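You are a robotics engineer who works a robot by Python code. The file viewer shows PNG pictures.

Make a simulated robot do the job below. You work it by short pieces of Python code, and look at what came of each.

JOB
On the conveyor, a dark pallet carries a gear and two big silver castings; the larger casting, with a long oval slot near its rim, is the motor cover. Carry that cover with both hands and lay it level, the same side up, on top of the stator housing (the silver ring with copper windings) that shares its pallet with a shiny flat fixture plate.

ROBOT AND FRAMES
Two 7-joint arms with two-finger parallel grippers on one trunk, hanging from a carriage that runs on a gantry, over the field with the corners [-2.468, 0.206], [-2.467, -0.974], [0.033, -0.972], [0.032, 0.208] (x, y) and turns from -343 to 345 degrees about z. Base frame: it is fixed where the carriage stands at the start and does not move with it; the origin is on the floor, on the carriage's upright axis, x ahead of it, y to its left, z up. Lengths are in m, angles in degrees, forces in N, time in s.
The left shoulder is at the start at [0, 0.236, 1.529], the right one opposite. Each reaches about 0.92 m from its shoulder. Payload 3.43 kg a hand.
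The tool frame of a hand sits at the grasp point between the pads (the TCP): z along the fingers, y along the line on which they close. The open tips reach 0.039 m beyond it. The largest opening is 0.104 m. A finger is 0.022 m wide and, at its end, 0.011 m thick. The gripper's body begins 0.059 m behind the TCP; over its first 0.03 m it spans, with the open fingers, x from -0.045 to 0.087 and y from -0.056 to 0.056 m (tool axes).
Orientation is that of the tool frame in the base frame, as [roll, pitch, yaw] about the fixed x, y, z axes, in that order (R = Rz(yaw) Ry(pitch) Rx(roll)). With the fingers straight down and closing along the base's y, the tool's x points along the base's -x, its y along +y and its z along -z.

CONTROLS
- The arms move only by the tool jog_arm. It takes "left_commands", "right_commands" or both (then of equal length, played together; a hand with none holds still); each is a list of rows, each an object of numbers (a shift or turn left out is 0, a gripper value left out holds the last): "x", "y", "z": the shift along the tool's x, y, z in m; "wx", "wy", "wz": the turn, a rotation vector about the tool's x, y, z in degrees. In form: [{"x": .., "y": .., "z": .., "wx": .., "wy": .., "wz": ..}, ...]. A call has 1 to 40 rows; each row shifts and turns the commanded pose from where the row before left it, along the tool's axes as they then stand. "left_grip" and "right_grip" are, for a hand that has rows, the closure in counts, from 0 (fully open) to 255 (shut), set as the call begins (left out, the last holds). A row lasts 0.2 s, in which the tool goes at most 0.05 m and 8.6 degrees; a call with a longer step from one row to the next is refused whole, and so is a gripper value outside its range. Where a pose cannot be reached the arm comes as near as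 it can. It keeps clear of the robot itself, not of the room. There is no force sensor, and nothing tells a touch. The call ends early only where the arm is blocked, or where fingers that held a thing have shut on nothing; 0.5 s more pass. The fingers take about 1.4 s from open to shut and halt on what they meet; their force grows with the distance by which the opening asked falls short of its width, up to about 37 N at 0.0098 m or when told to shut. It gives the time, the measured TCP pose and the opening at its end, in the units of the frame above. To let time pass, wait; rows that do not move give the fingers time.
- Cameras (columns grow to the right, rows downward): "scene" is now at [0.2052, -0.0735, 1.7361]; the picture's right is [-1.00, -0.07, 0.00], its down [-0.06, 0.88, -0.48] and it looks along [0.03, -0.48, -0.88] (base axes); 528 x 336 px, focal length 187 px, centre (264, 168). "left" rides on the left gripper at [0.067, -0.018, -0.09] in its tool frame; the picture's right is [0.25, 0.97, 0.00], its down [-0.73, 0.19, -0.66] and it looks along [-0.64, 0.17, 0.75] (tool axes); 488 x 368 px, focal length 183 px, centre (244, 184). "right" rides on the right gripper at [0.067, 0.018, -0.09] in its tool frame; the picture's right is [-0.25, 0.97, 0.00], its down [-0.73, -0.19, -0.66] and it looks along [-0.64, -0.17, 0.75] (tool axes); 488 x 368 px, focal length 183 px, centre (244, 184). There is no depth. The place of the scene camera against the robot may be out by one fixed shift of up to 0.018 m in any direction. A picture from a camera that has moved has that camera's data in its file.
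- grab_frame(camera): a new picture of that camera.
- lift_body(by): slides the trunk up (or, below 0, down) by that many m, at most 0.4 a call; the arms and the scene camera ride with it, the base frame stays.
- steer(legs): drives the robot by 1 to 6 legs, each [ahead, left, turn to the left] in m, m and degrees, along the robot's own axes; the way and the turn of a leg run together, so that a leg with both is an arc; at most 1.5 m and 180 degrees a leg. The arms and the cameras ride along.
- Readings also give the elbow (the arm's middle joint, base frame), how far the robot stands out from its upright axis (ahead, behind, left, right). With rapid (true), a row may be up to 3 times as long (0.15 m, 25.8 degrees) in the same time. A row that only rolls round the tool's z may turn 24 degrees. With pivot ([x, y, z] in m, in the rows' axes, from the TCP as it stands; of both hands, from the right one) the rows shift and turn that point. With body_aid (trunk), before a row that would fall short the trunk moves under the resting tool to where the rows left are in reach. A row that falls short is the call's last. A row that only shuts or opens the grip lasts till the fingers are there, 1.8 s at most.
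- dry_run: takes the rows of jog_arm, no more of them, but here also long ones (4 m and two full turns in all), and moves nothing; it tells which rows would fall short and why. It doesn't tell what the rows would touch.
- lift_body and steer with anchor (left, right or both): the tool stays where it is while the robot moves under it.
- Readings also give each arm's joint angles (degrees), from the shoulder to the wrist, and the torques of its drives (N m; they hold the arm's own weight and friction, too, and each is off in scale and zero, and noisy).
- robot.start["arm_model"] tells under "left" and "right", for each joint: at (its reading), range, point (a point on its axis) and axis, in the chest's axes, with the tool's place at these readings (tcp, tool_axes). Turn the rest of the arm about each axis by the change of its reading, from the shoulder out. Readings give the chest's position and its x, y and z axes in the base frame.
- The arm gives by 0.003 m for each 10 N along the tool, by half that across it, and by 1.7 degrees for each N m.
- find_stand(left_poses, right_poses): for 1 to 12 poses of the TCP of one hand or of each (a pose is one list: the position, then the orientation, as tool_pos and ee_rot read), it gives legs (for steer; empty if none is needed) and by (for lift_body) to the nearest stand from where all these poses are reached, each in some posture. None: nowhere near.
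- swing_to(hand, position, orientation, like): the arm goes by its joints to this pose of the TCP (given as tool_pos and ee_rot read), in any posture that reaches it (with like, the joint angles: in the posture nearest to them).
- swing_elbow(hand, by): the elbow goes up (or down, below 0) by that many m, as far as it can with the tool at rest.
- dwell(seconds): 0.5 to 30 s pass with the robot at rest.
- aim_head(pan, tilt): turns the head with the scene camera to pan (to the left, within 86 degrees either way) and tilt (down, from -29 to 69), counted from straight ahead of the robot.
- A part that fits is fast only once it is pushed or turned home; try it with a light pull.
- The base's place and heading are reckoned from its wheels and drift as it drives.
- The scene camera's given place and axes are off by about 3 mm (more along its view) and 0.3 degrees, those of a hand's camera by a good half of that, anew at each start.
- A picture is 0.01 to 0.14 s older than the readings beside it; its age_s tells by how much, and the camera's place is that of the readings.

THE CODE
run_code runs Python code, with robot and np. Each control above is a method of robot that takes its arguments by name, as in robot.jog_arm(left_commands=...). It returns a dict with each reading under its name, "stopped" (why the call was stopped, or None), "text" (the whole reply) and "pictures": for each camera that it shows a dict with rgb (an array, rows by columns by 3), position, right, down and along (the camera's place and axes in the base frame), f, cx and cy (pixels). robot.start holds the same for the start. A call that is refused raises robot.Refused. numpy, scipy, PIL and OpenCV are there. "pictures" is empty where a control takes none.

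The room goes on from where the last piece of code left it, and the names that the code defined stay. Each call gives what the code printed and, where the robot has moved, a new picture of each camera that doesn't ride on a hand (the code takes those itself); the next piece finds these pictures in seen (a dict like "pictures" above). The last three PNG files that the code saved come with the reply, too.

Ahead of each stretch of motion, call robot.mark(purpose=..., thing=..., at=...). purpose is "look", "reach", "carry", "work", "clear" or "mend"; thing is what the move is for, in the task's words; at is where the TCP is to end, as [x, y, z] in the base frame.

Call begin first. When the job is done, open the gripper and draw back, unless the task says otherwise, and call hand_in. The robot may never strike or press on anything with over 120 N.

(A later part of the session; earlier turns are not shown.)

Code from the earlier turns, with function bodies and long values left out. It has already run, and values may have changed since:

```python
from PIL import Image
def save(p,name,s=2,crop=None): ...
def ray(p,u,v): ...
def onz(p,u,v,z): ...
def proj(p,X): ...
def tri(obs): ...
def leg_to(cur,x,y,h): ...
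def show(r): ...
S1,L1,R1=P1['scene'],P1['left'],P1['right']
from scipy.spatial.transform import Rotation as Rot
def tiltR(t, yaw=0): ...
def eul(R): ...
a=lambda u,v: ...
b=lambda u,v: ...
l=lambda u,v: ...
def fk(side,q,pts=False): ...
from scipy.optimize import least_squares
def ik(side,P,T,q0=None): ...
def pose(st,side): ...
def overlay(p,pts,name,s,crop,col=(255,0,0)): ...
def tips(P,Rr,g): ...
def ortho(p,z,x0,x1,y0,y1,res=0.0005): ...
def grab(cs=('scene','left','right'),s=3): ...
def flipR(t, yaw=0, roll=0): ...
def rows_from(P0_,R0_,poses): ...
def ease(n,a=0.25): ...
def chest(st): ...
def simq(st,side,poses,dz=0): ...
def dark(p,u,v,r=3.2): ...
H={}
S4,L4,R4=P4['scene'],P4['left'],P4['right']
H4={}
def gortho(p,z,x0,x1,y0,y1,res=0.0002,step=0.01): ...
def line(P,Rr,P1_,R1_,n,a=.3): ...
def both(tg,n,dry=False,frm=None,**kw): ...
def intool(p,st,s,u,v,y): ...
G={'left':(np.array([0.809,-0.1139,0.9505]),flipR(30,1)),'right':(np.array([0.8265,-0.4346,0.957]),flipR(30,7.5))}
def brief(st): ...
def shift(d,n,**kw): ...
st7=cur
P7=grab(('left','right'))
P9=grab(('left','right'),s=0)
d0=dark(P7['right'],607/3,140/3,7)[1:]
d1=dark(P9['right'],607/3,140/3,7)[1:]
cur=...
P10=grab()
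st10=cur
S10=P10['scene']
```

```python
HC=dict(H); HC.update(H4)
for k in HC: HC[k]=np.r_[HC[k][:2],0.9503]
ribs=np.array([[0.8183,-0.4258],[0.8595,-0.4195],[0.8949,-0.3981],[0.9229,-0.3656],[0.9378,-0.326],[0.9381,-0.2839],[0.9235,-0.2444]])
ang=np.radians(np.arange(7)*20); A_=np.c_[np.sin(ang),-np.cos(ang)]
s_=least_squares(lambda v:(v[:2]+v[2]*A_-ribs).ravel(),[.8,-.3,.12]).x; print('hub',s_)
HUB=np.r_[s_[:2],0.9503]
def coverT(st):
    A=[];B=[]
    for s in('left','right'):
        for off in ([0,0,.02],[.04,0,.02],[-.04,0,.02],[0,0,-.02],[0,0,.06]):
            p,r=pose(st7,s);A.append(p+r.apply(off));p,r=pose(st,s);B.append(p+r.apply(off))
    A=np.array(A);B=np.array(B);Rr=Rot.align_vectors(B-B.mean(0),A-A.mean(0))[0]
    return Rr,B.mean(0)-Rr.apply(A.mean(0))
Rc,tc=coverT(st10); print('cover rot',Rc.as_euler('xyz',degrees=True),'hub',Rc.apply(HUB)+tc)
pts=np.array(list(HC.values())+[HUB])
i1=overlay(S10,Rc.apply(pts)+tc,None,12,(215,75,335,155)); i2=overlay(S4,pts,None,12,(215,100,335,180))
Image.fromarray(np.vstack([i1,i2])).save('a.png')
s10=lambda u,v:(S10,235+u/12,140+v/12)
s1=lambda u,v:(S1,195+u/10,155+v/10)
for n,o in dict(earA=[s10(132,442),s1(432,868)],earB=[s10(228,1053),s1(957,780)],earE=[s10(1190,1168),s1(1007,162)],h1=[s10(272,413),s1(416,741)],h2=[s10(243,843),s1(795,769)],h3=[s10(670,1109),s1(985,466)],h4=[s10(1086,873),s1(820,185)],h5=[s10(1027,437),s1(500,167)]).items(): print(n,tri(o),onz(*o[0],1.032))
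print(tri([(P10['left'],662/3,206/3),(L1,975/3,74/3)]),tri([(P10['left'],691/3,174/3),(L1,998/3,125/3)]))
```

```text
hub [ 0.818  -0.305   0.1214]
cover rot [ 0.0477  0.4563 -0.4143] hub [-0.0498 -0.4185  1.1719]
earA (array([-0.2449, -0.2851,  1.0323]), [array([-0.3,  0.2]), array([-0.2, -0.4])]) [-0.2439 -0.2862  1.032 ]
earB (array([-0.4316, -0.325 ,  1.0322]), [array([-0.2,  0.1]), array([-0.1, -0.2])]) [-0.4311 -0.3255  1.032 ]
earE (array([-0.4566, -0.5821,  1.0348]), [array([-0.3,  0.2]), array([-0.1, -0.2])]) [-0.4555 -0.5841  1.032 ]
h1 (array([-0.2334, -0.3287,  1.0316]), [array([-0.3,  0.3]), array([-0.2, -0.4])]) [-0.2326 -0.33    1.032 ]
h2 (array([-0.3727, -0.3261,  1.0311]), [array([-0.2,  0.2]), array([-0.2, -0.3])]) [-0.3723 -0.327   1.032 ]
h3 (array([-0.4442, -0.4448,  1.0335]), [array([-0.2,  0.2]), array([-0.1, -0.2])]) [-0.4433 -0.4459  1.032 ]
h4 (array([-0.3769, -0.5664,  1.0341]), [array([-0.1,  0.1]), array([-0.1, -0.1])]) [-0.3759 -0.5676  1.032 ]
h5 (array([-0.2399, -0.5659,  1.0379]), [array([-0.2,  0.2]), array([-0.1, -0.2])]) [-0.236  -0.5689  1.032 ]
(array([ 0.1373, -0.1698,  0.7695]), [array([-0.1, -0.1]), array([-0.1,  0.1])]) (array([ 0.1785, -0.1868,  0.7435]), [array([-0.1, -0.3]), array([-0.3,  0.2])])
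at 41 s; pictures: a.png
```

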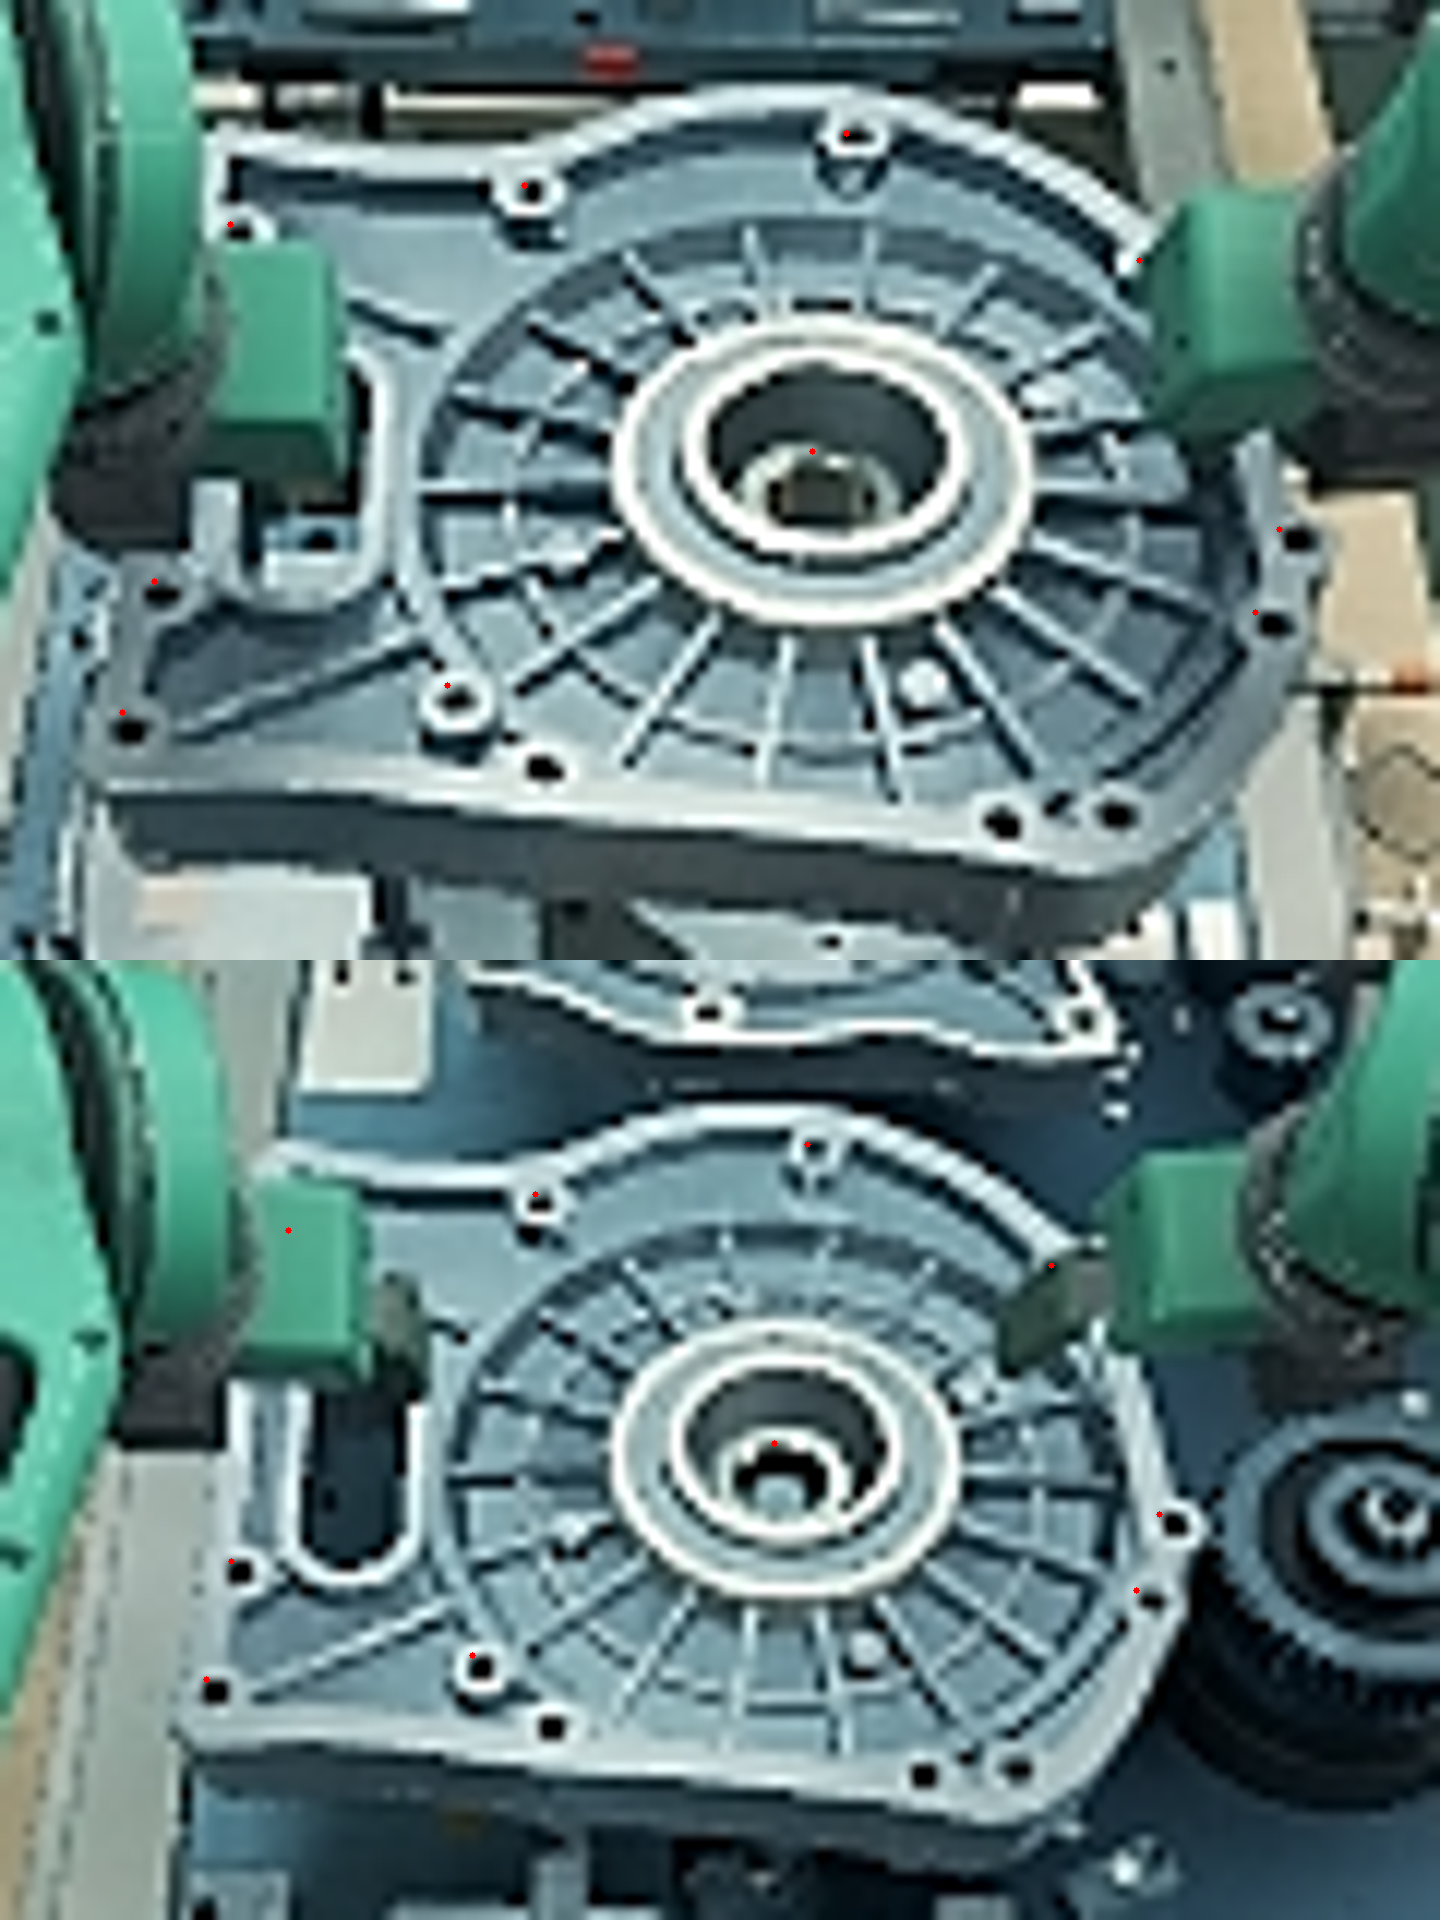

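```python
STC=np.array([-0.302,-0.446])
robot.mark(purpose='carry',thing='motor cover',at=[-0.309,-0.255,1.085])
hub=Rc.apply(HUB)+tc; b_=cur['robot x, y, heading']
cur=robot.steer(legs=[leg_to(b_,b_[0]+STC[0]-hub[0],b_[1]+STC[1]-hub[1],b_[2])]); brief(cur)
P11=grab(s=0); st11=cur
Rc,tc=coverT(cur); hub=Rc.apply(HUB)+tc; print(hub,Rc.as_euler('xyz',degrees=True))
d=np.r_[STC,1.112]-hub; print(d)
if not cur['stopped'] and np.abs(d[:2]).max()<0.02:
    cur=shift({'left':d,'right':d},8); brief(cur)
    Rc,tc=coverT(cur); hub=Rc.apply(HUB)+tc; print(hub,Rc.as_euler('xyz',degrees=True))
P12=grab(); st12=cur
```

```text
t 43.0 None base [-1.0964, -0.3921, 1.1] chest [-1.1009, -0.3929, 1.4554]
  left [-0.3138, -0.2552, 1.1743] [-179.7, -29.2, 0.0] 0.0326 [-0.56, 28.19, 20.15, 16.55, -0.79, -1.37, -0.16]
  right [-0.2966, -0.5727, 1.185] [-179.8, -30.0, 6.5] 0.0152 [-0.44, 35.67, 29.03, 15.75, -0.16, -1.68, 0.23]
[-0.3069 -0.4458  1.1718] [ 0.0458  0.659  -0.5169]
[ 0.0049 -0.0002 -0.0598]
t 44.6 None base [-1.0969, -0.3922, 1.1] chest [-1.0987, -0.3938, 1.4577]
  left [-0.3143, -0.2539, 1.1353] [-179.6, -28.9, 0.3] 0.0326 [0.39, 28.5, 19.61, 15.79, -1.06, -1.25, -0.07]
  right [-0.2958, -0.5737, 1.1451] [-179.7, -29.6, 6.4] 0.0152 [1.28, 35.74, 28.21, 14.53, -0.48, -1.85, 0.16]
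[-0.3067 -0.4457  1.1323] [ 0.2002  1.0205 -0.323 ]
at 45 s; pictures: scene, scene.png, left.png, right.png
```

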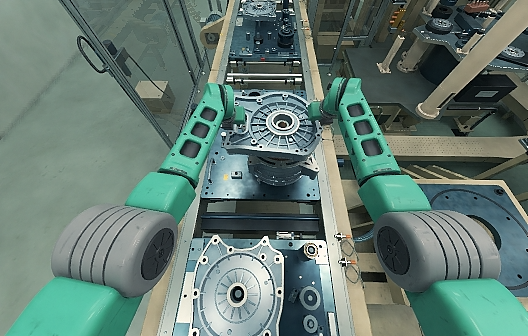

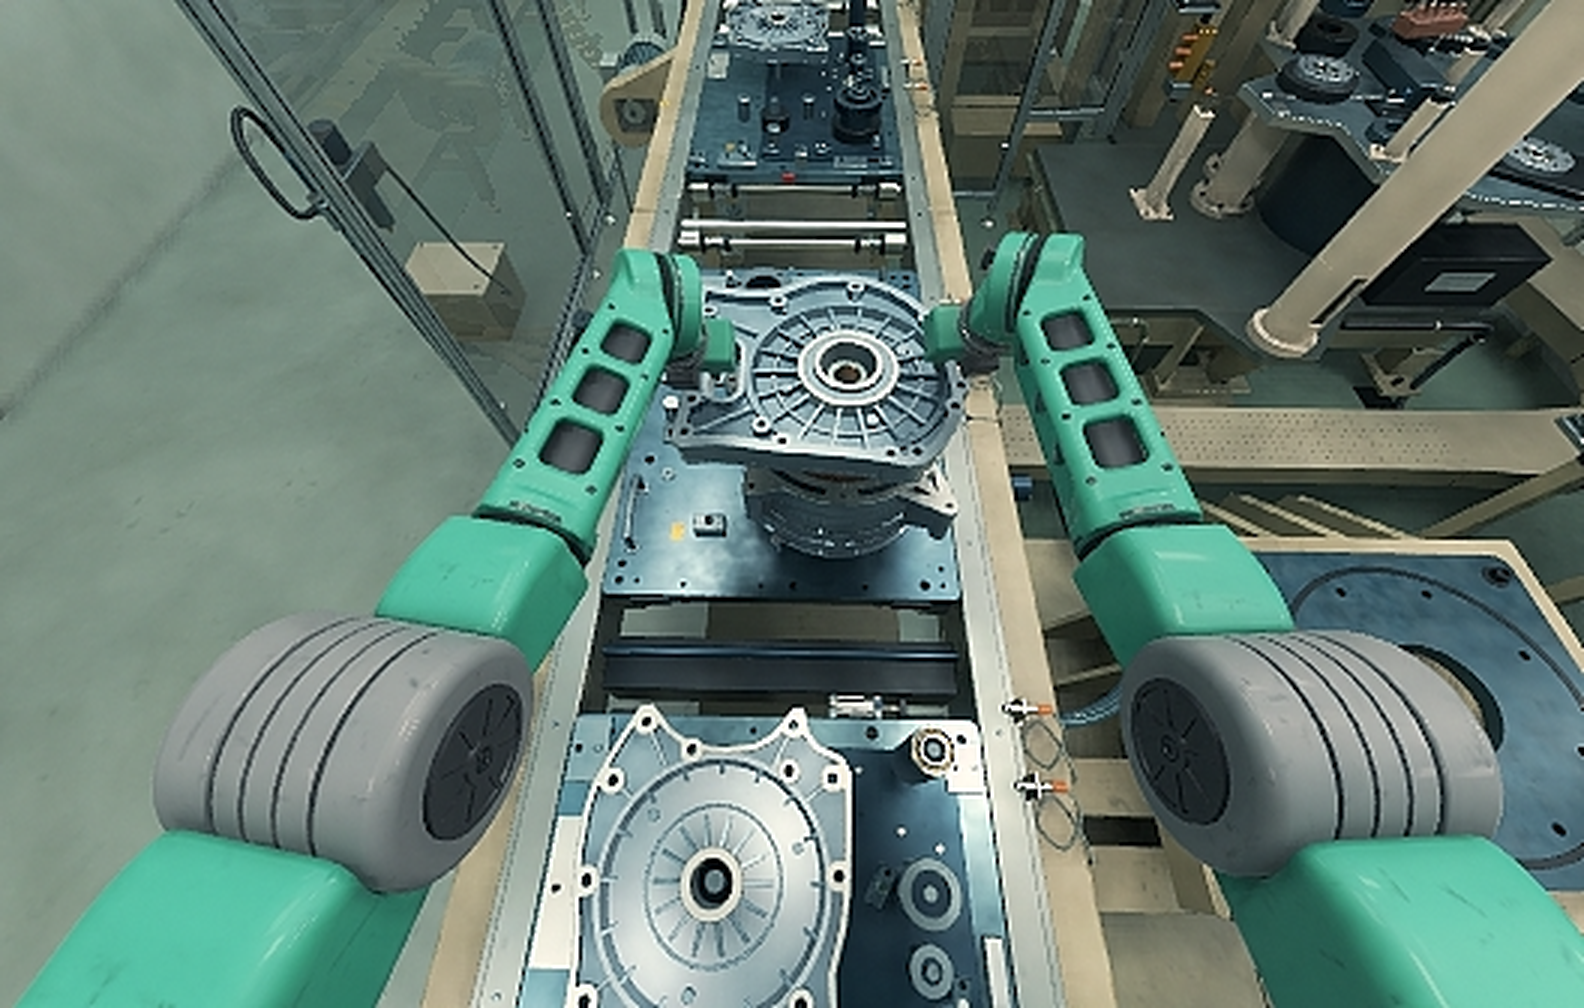

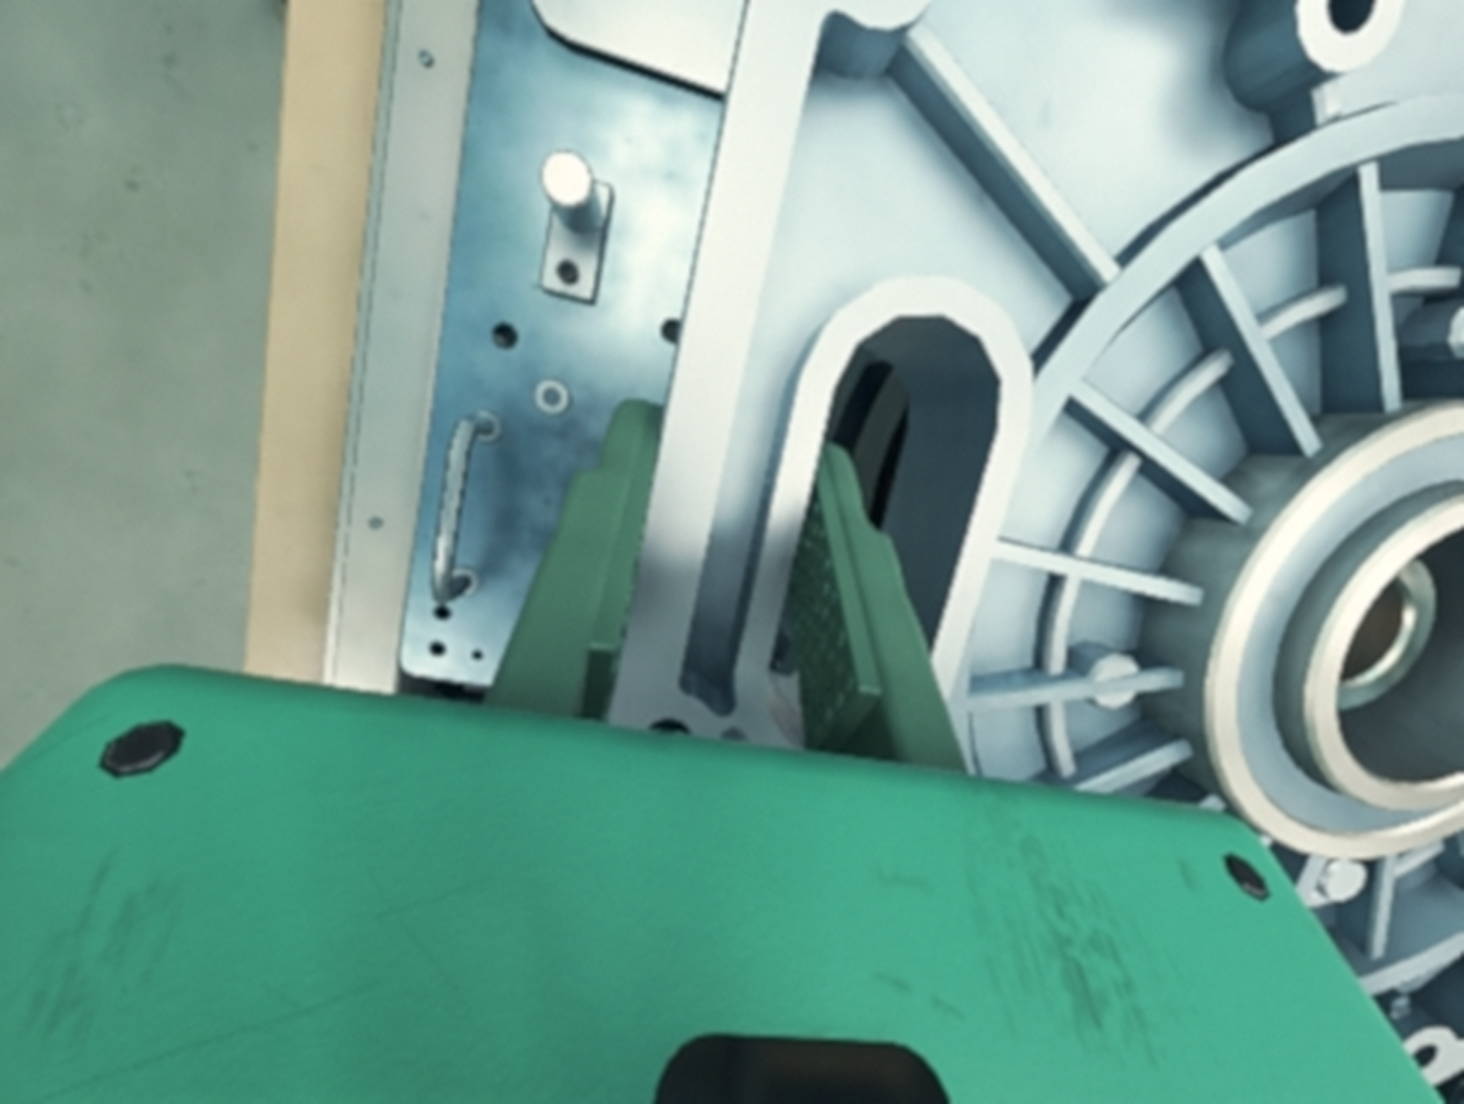

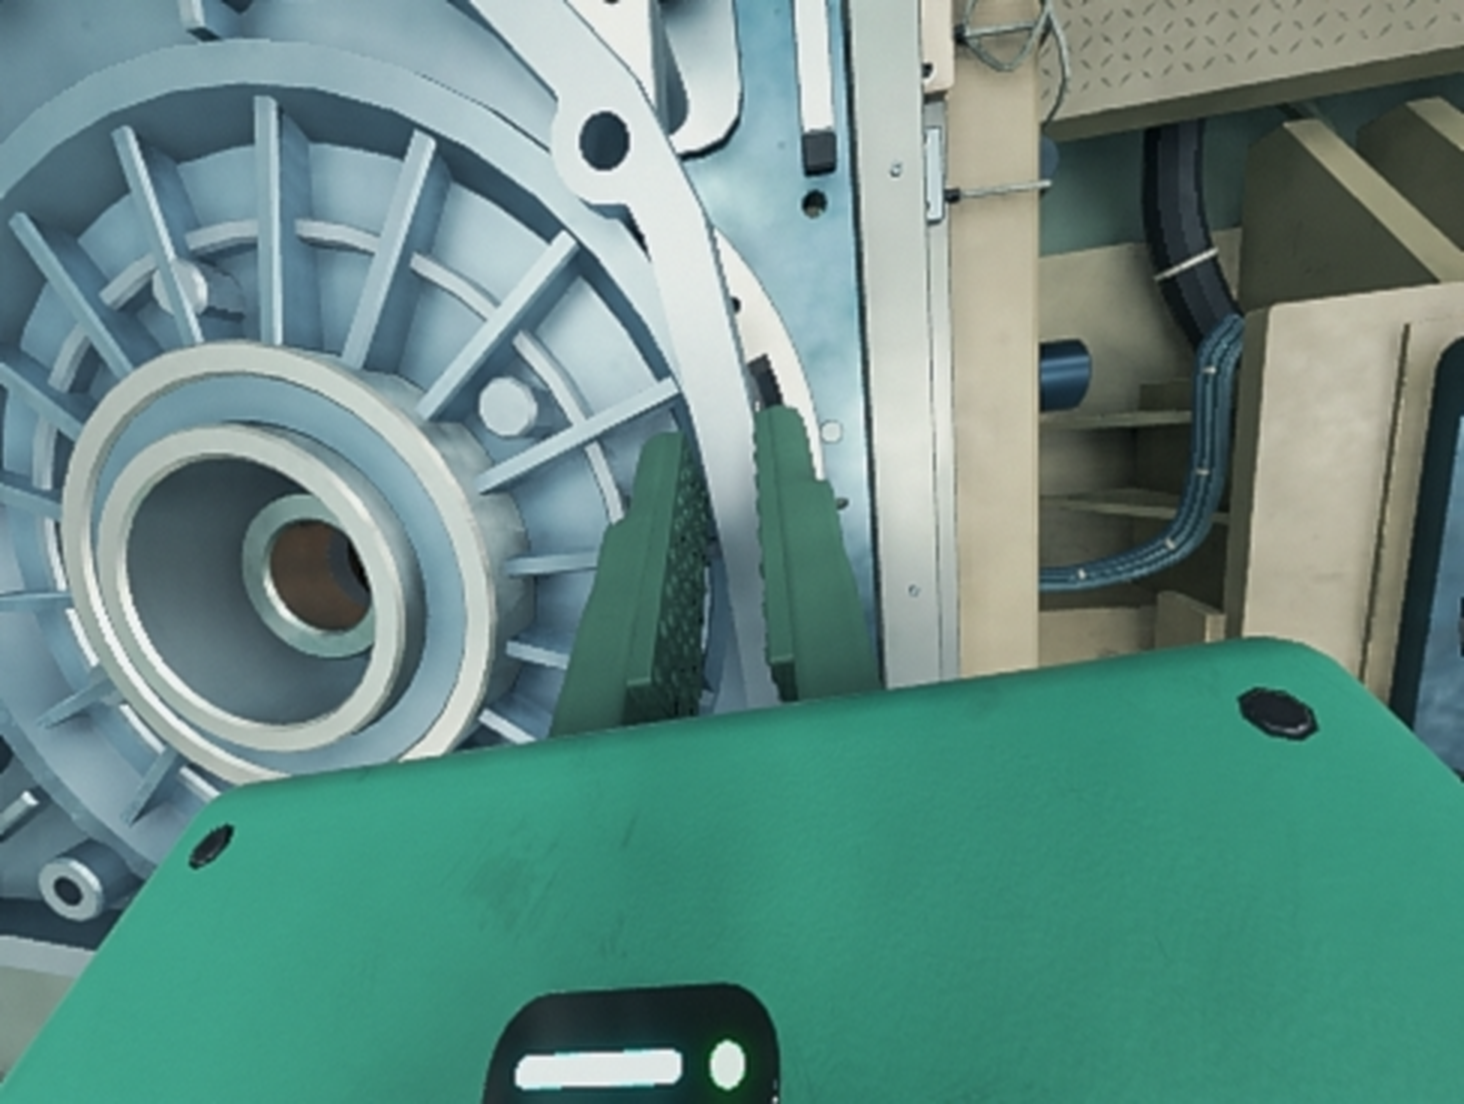

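```python
show(cur)
th=np.radians(np.arange(0,360,3))
def ring(c,r,z): return np.c_[c[0]+r*np.cos(th),c[1]+r*np.sin(th),np.full(len(th),z)]
pts_=np.vstack([ring(STC,0.151,1.03),ring(STC,0.117,1.03)])
Image.fromarray(np.hstack([overlay(P12['left'],pts_,None,5,(200,0,360,200)),overlay(P12['right'],pts_,None,5,(160,0,320,200))])).save('a.png')
overlay(P12['scene'],pts_,'b.png',10,(210,85,340,200))
overlay(P11['right'],pts_,'c.png',6,(160,0,320,200))
print(onz(P12['right'],735/3,303/3,1.03),onz(P12['right'],610/3,-1/3,1.03))
```

```text
clock: 44.6
left_tool_pos: [-0.3143, -0.2539, 1.1353]
left_ee_rot: [-179.6, -28.9, 0.3]
left_finger_gap: 0.0326
left_joint angles: [-9.4, 77.1, -7.4, 14.5, 156.8, 65.1, -7.3]
left_joint torques: [0.39, 28.5, 19.61, 15.79, -1.06, -1.25, -0.07]
left_elbow: [-0.7837, -0.2056, 1.3991]
left hand out of reach, approached as far as the arm can: row 6 (row 6: the arm is stretched; short by 0.012 m and 0.0 degrees)
right_tool_pos: [-0.2958, -0.5737, 1.1451]
right_ee_rot: [-179.7, -29.6, 6.4]
right_finger_gap: 0.0152
right_joint angles: [-2.3, 74.7, -9.3, 22.8, 163.2, 68.7, -22.5]
right_joint torques: [1.28, 35.74, 28.21, 14.53, -0.48, -1.85, 0.16]
right_elbow: [-0.7746, -0.6125, 1.3827]
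right hand out of reach, approached as far as the arm can: row 6 (row 6: joint 5 at its end (1 is at the shoulder); short by 0.011 m and 0.0 degrees)
left joints allow a turn about the tool's z of: [160.0, -180.0]
right joints allow a turn about the tool's z of: [190.0, -150.0]
trunk travel left (down, up): [-0.469, 0.171]
robot x, y, heading: [-1.0969, -0.3922, 1.1]
stands out: [0.833, 0.094, 0.317, 0.31]
chest position: [-1.0987, -0.3938, 1.4577]
chest axes: [[0.9998, 0.0204, -0.0024], [-0.0204, 0.9998, 0.0001], [0.0024, 0.0, 1.0]]
head pan, tilt: [0.0, 59.9]
[-0.2272 -0.5681  1.03  ] [-0.12   -0.5342  1.03  ]
at 45 s; pictures: a.png, b.png, c.png
```

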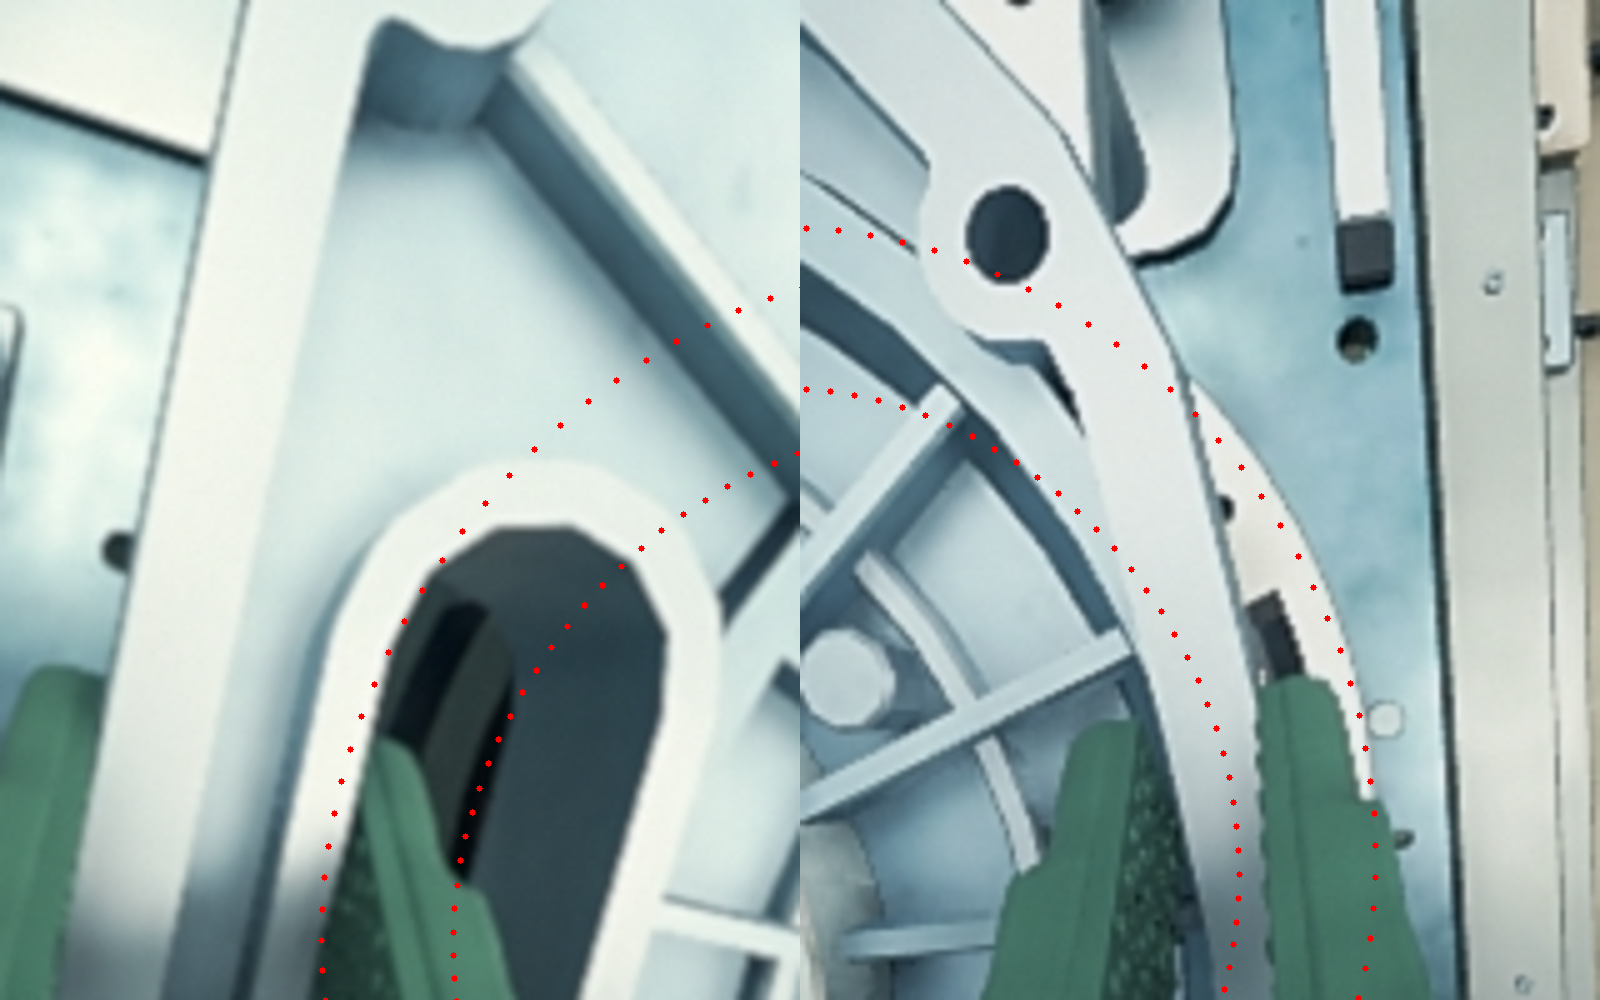

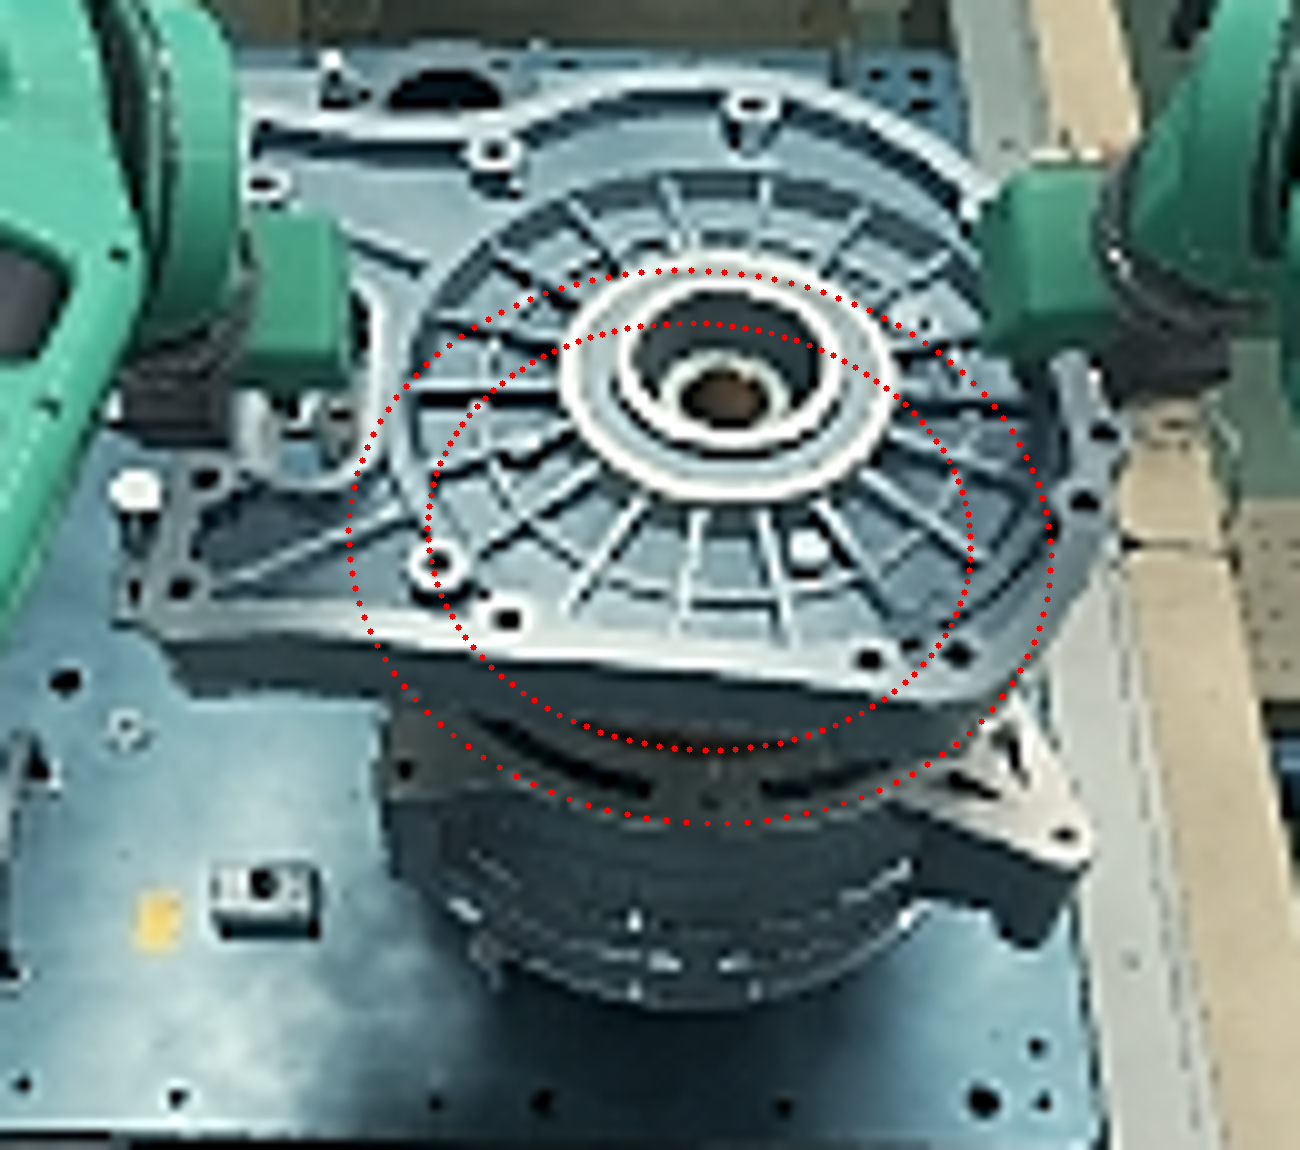

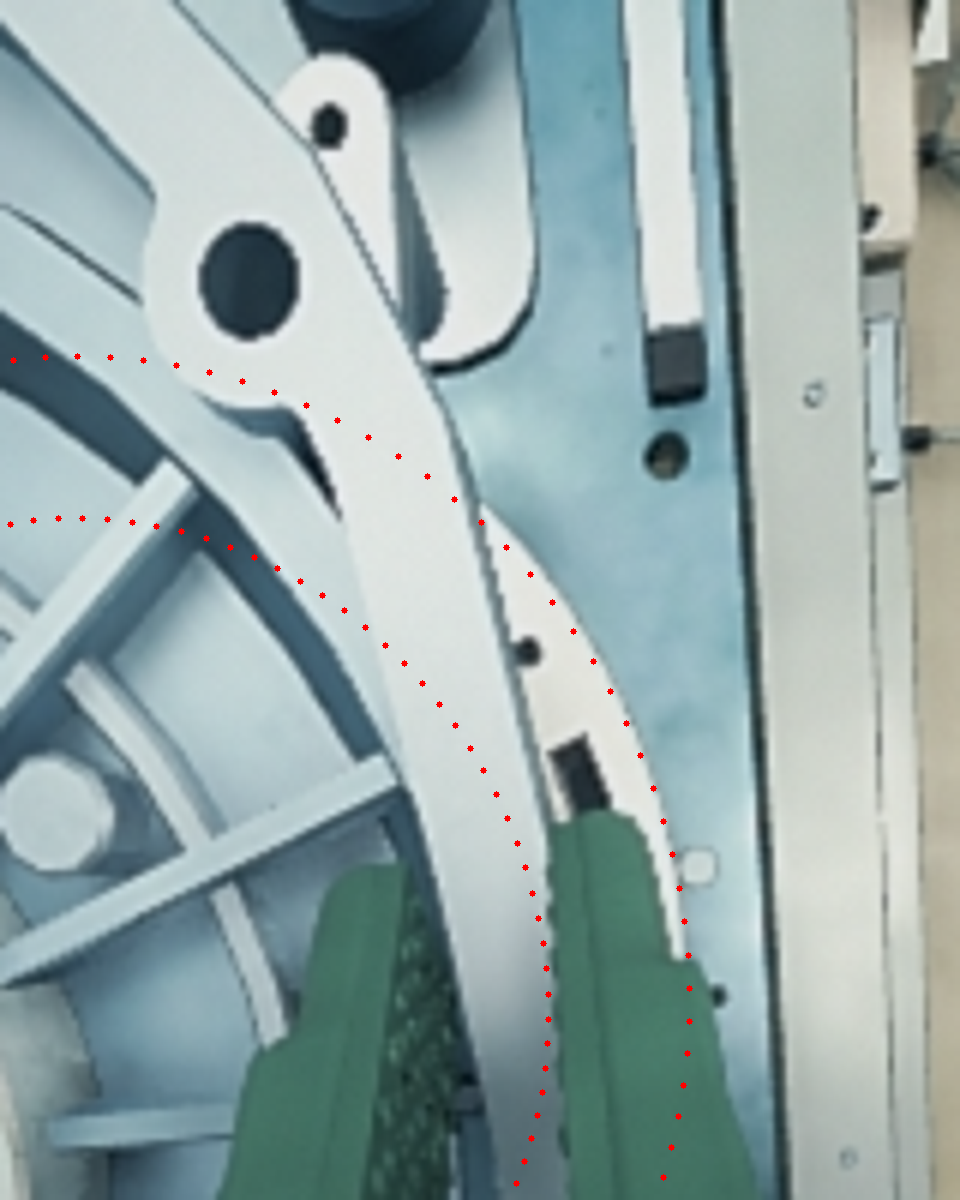

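```python
robot.mark(purpose='carry',thing='motor cover',at=[-0.311,-0.264,1.085])
cur=robot.lift_body(by=-0.10,anchor='both'); brief(cur)
def hubnow():
    Rc,tc=coverT(cur); h=Rc.apply(HUB)+tc; print('  hub',h,Rc.as_euler('xyz',degrees=True)); return h
def load(st): return [round(sum(st[s+'_joint torques'][1:4])-z,1) for s,z in(('left',42),('right',54))]
hub=hubnow(); d=np.array([-0.303,-0.455,1.100])-hub; print(d,load(cur))
t=both({s:(pose(cur,s)[0]+d-[0,0,.03],pose(cur,s)[1]) for s in G},6,True); print(t)
if 'every row is in reach' in t and not cur['stopped']:
    cur=shift({'left':d,'right':d},6); brief(cur); hub=hubnow(); print(load(cur))
    for k in range(3):
        if sum(load(cur))<32 or cur['stopped']: break
        cur=shift({'left':[0,0,-.011],'right':[0,0,-.011]},3); brief(cur); hub=hubnow(); print(load(cur))
P13=grab(); st13=cur
```

```text
t 46.6 None base [-1.0969, -0.3922, 1.1] chest [-1.099, -0.3937, 1.357]
  left [-0.313, -0.254, 1.1343] [-179.5, -29.1, 0.1] 0.0326 [0.66, 28.34, 19.81, 15.8, -1.05, -1.25, 0.04]
  right [-0.2956, -0.5738, 1.1447] [-179.7, -29.5, 6.3] 0.0152 [1.2, 35.73, 28.49, 14.85, -0.52, -1.75, 0.08]
  hub [-0.306  -0.4458  1.1316] [ 0.1082  0.962  -0.5341]
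[ 0.003  -0.0092 -0.0316] [22.0, 25.1]
every row is in reach
t 48.2 None base [-1.0969, -0.3922, 1.1] chest [-1.099, -0.3937, 1.3575]
  left [-0.3114, -0.2634, 1.1039] [-179.6, -29.0, 0.6] 0.0326 [1.26, 28.2, 19.86, 15.57, -1.31, -1.19, -0.12]
  right [-0.2912, -0.5835, 1.1126] [-179.8, -29.8, 6.6] 0.0152 [2.03, 36.93, 28.5, 14.54, -0.9, -1.89, 0.25]
  hub [-0.3027 -0.4554  1.1002] [ 0.4     0.8832 -0.0114]
[21.6, 26.0]
t 49.3 None base [-1.0969, -0.3922, 1.1] chest [-1.099, -0.3936, 1.3575]
  left [-0.3115, -0.2639, 1.0925] [-179.6, -28.9, 0.5] 0.0326 [1.19, 28.49, 19.62, 15.97, -1.35, -1.31, -0.09]
  right [-0.2929, -0.5833, 1.1024] [-179.8, -29.8, 6.5] 0.0152 [2.16, 36.01, 28.29, 15.03, -0.9, -1.85, 0.26]
  hub [-0.3038 -0.4555  1.0895] [ 0.1806  0.9168 -0.285 ]
[22.1, 25.3]
t 50.3 None base [-1.0969, -0.3922, 1.1] chest [-1.0987, -0.3938, 1.3575]
  left [-0.3088, -0.2634, 1.0838] [-179.5, -29.6, 0.2] 0.0326 [1.13, 26.77, 18.91, 14.74, -1.34, -0.76, -0.17]
  right [-0.2908, -0.5842, 1.0947] [-179.9, -30.6, 6.5] 0.0152 [1.8, 33.95, 25.57, 12.48, -0.86, -1.58, 0.25]
  hub [-0.3013 -0.4557  1.0814] [ 0.0586  0.1555 -0.3792]
[18.4, 18.0]
t 51.3 None base [-1.0999, -0.3963, 1.3] chest [-1.0979, -0.3929, 1.3582]
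  left [-0.3067, -0.265, 1.0798] [179.7, -29.8, 0.6] 0.0326 [0.13, 21.08, 13.79, 10.25, -0.48, -0.84, -0.25]
  right [-0.2879, -0.5834, 1.0936] [179.6, -30.7, 6.9] 0.0152 [1.13, 25.18, 18.52, 8.8, -0.63, -1.57, 0.4]
  hub [-0.2987 -0.4562  1.0791] [-0.4661 -0.0246 -0.2104]
[3.1, -1.5]
at 51 s; pictures: scene, scene.png, left.png, right.png
```

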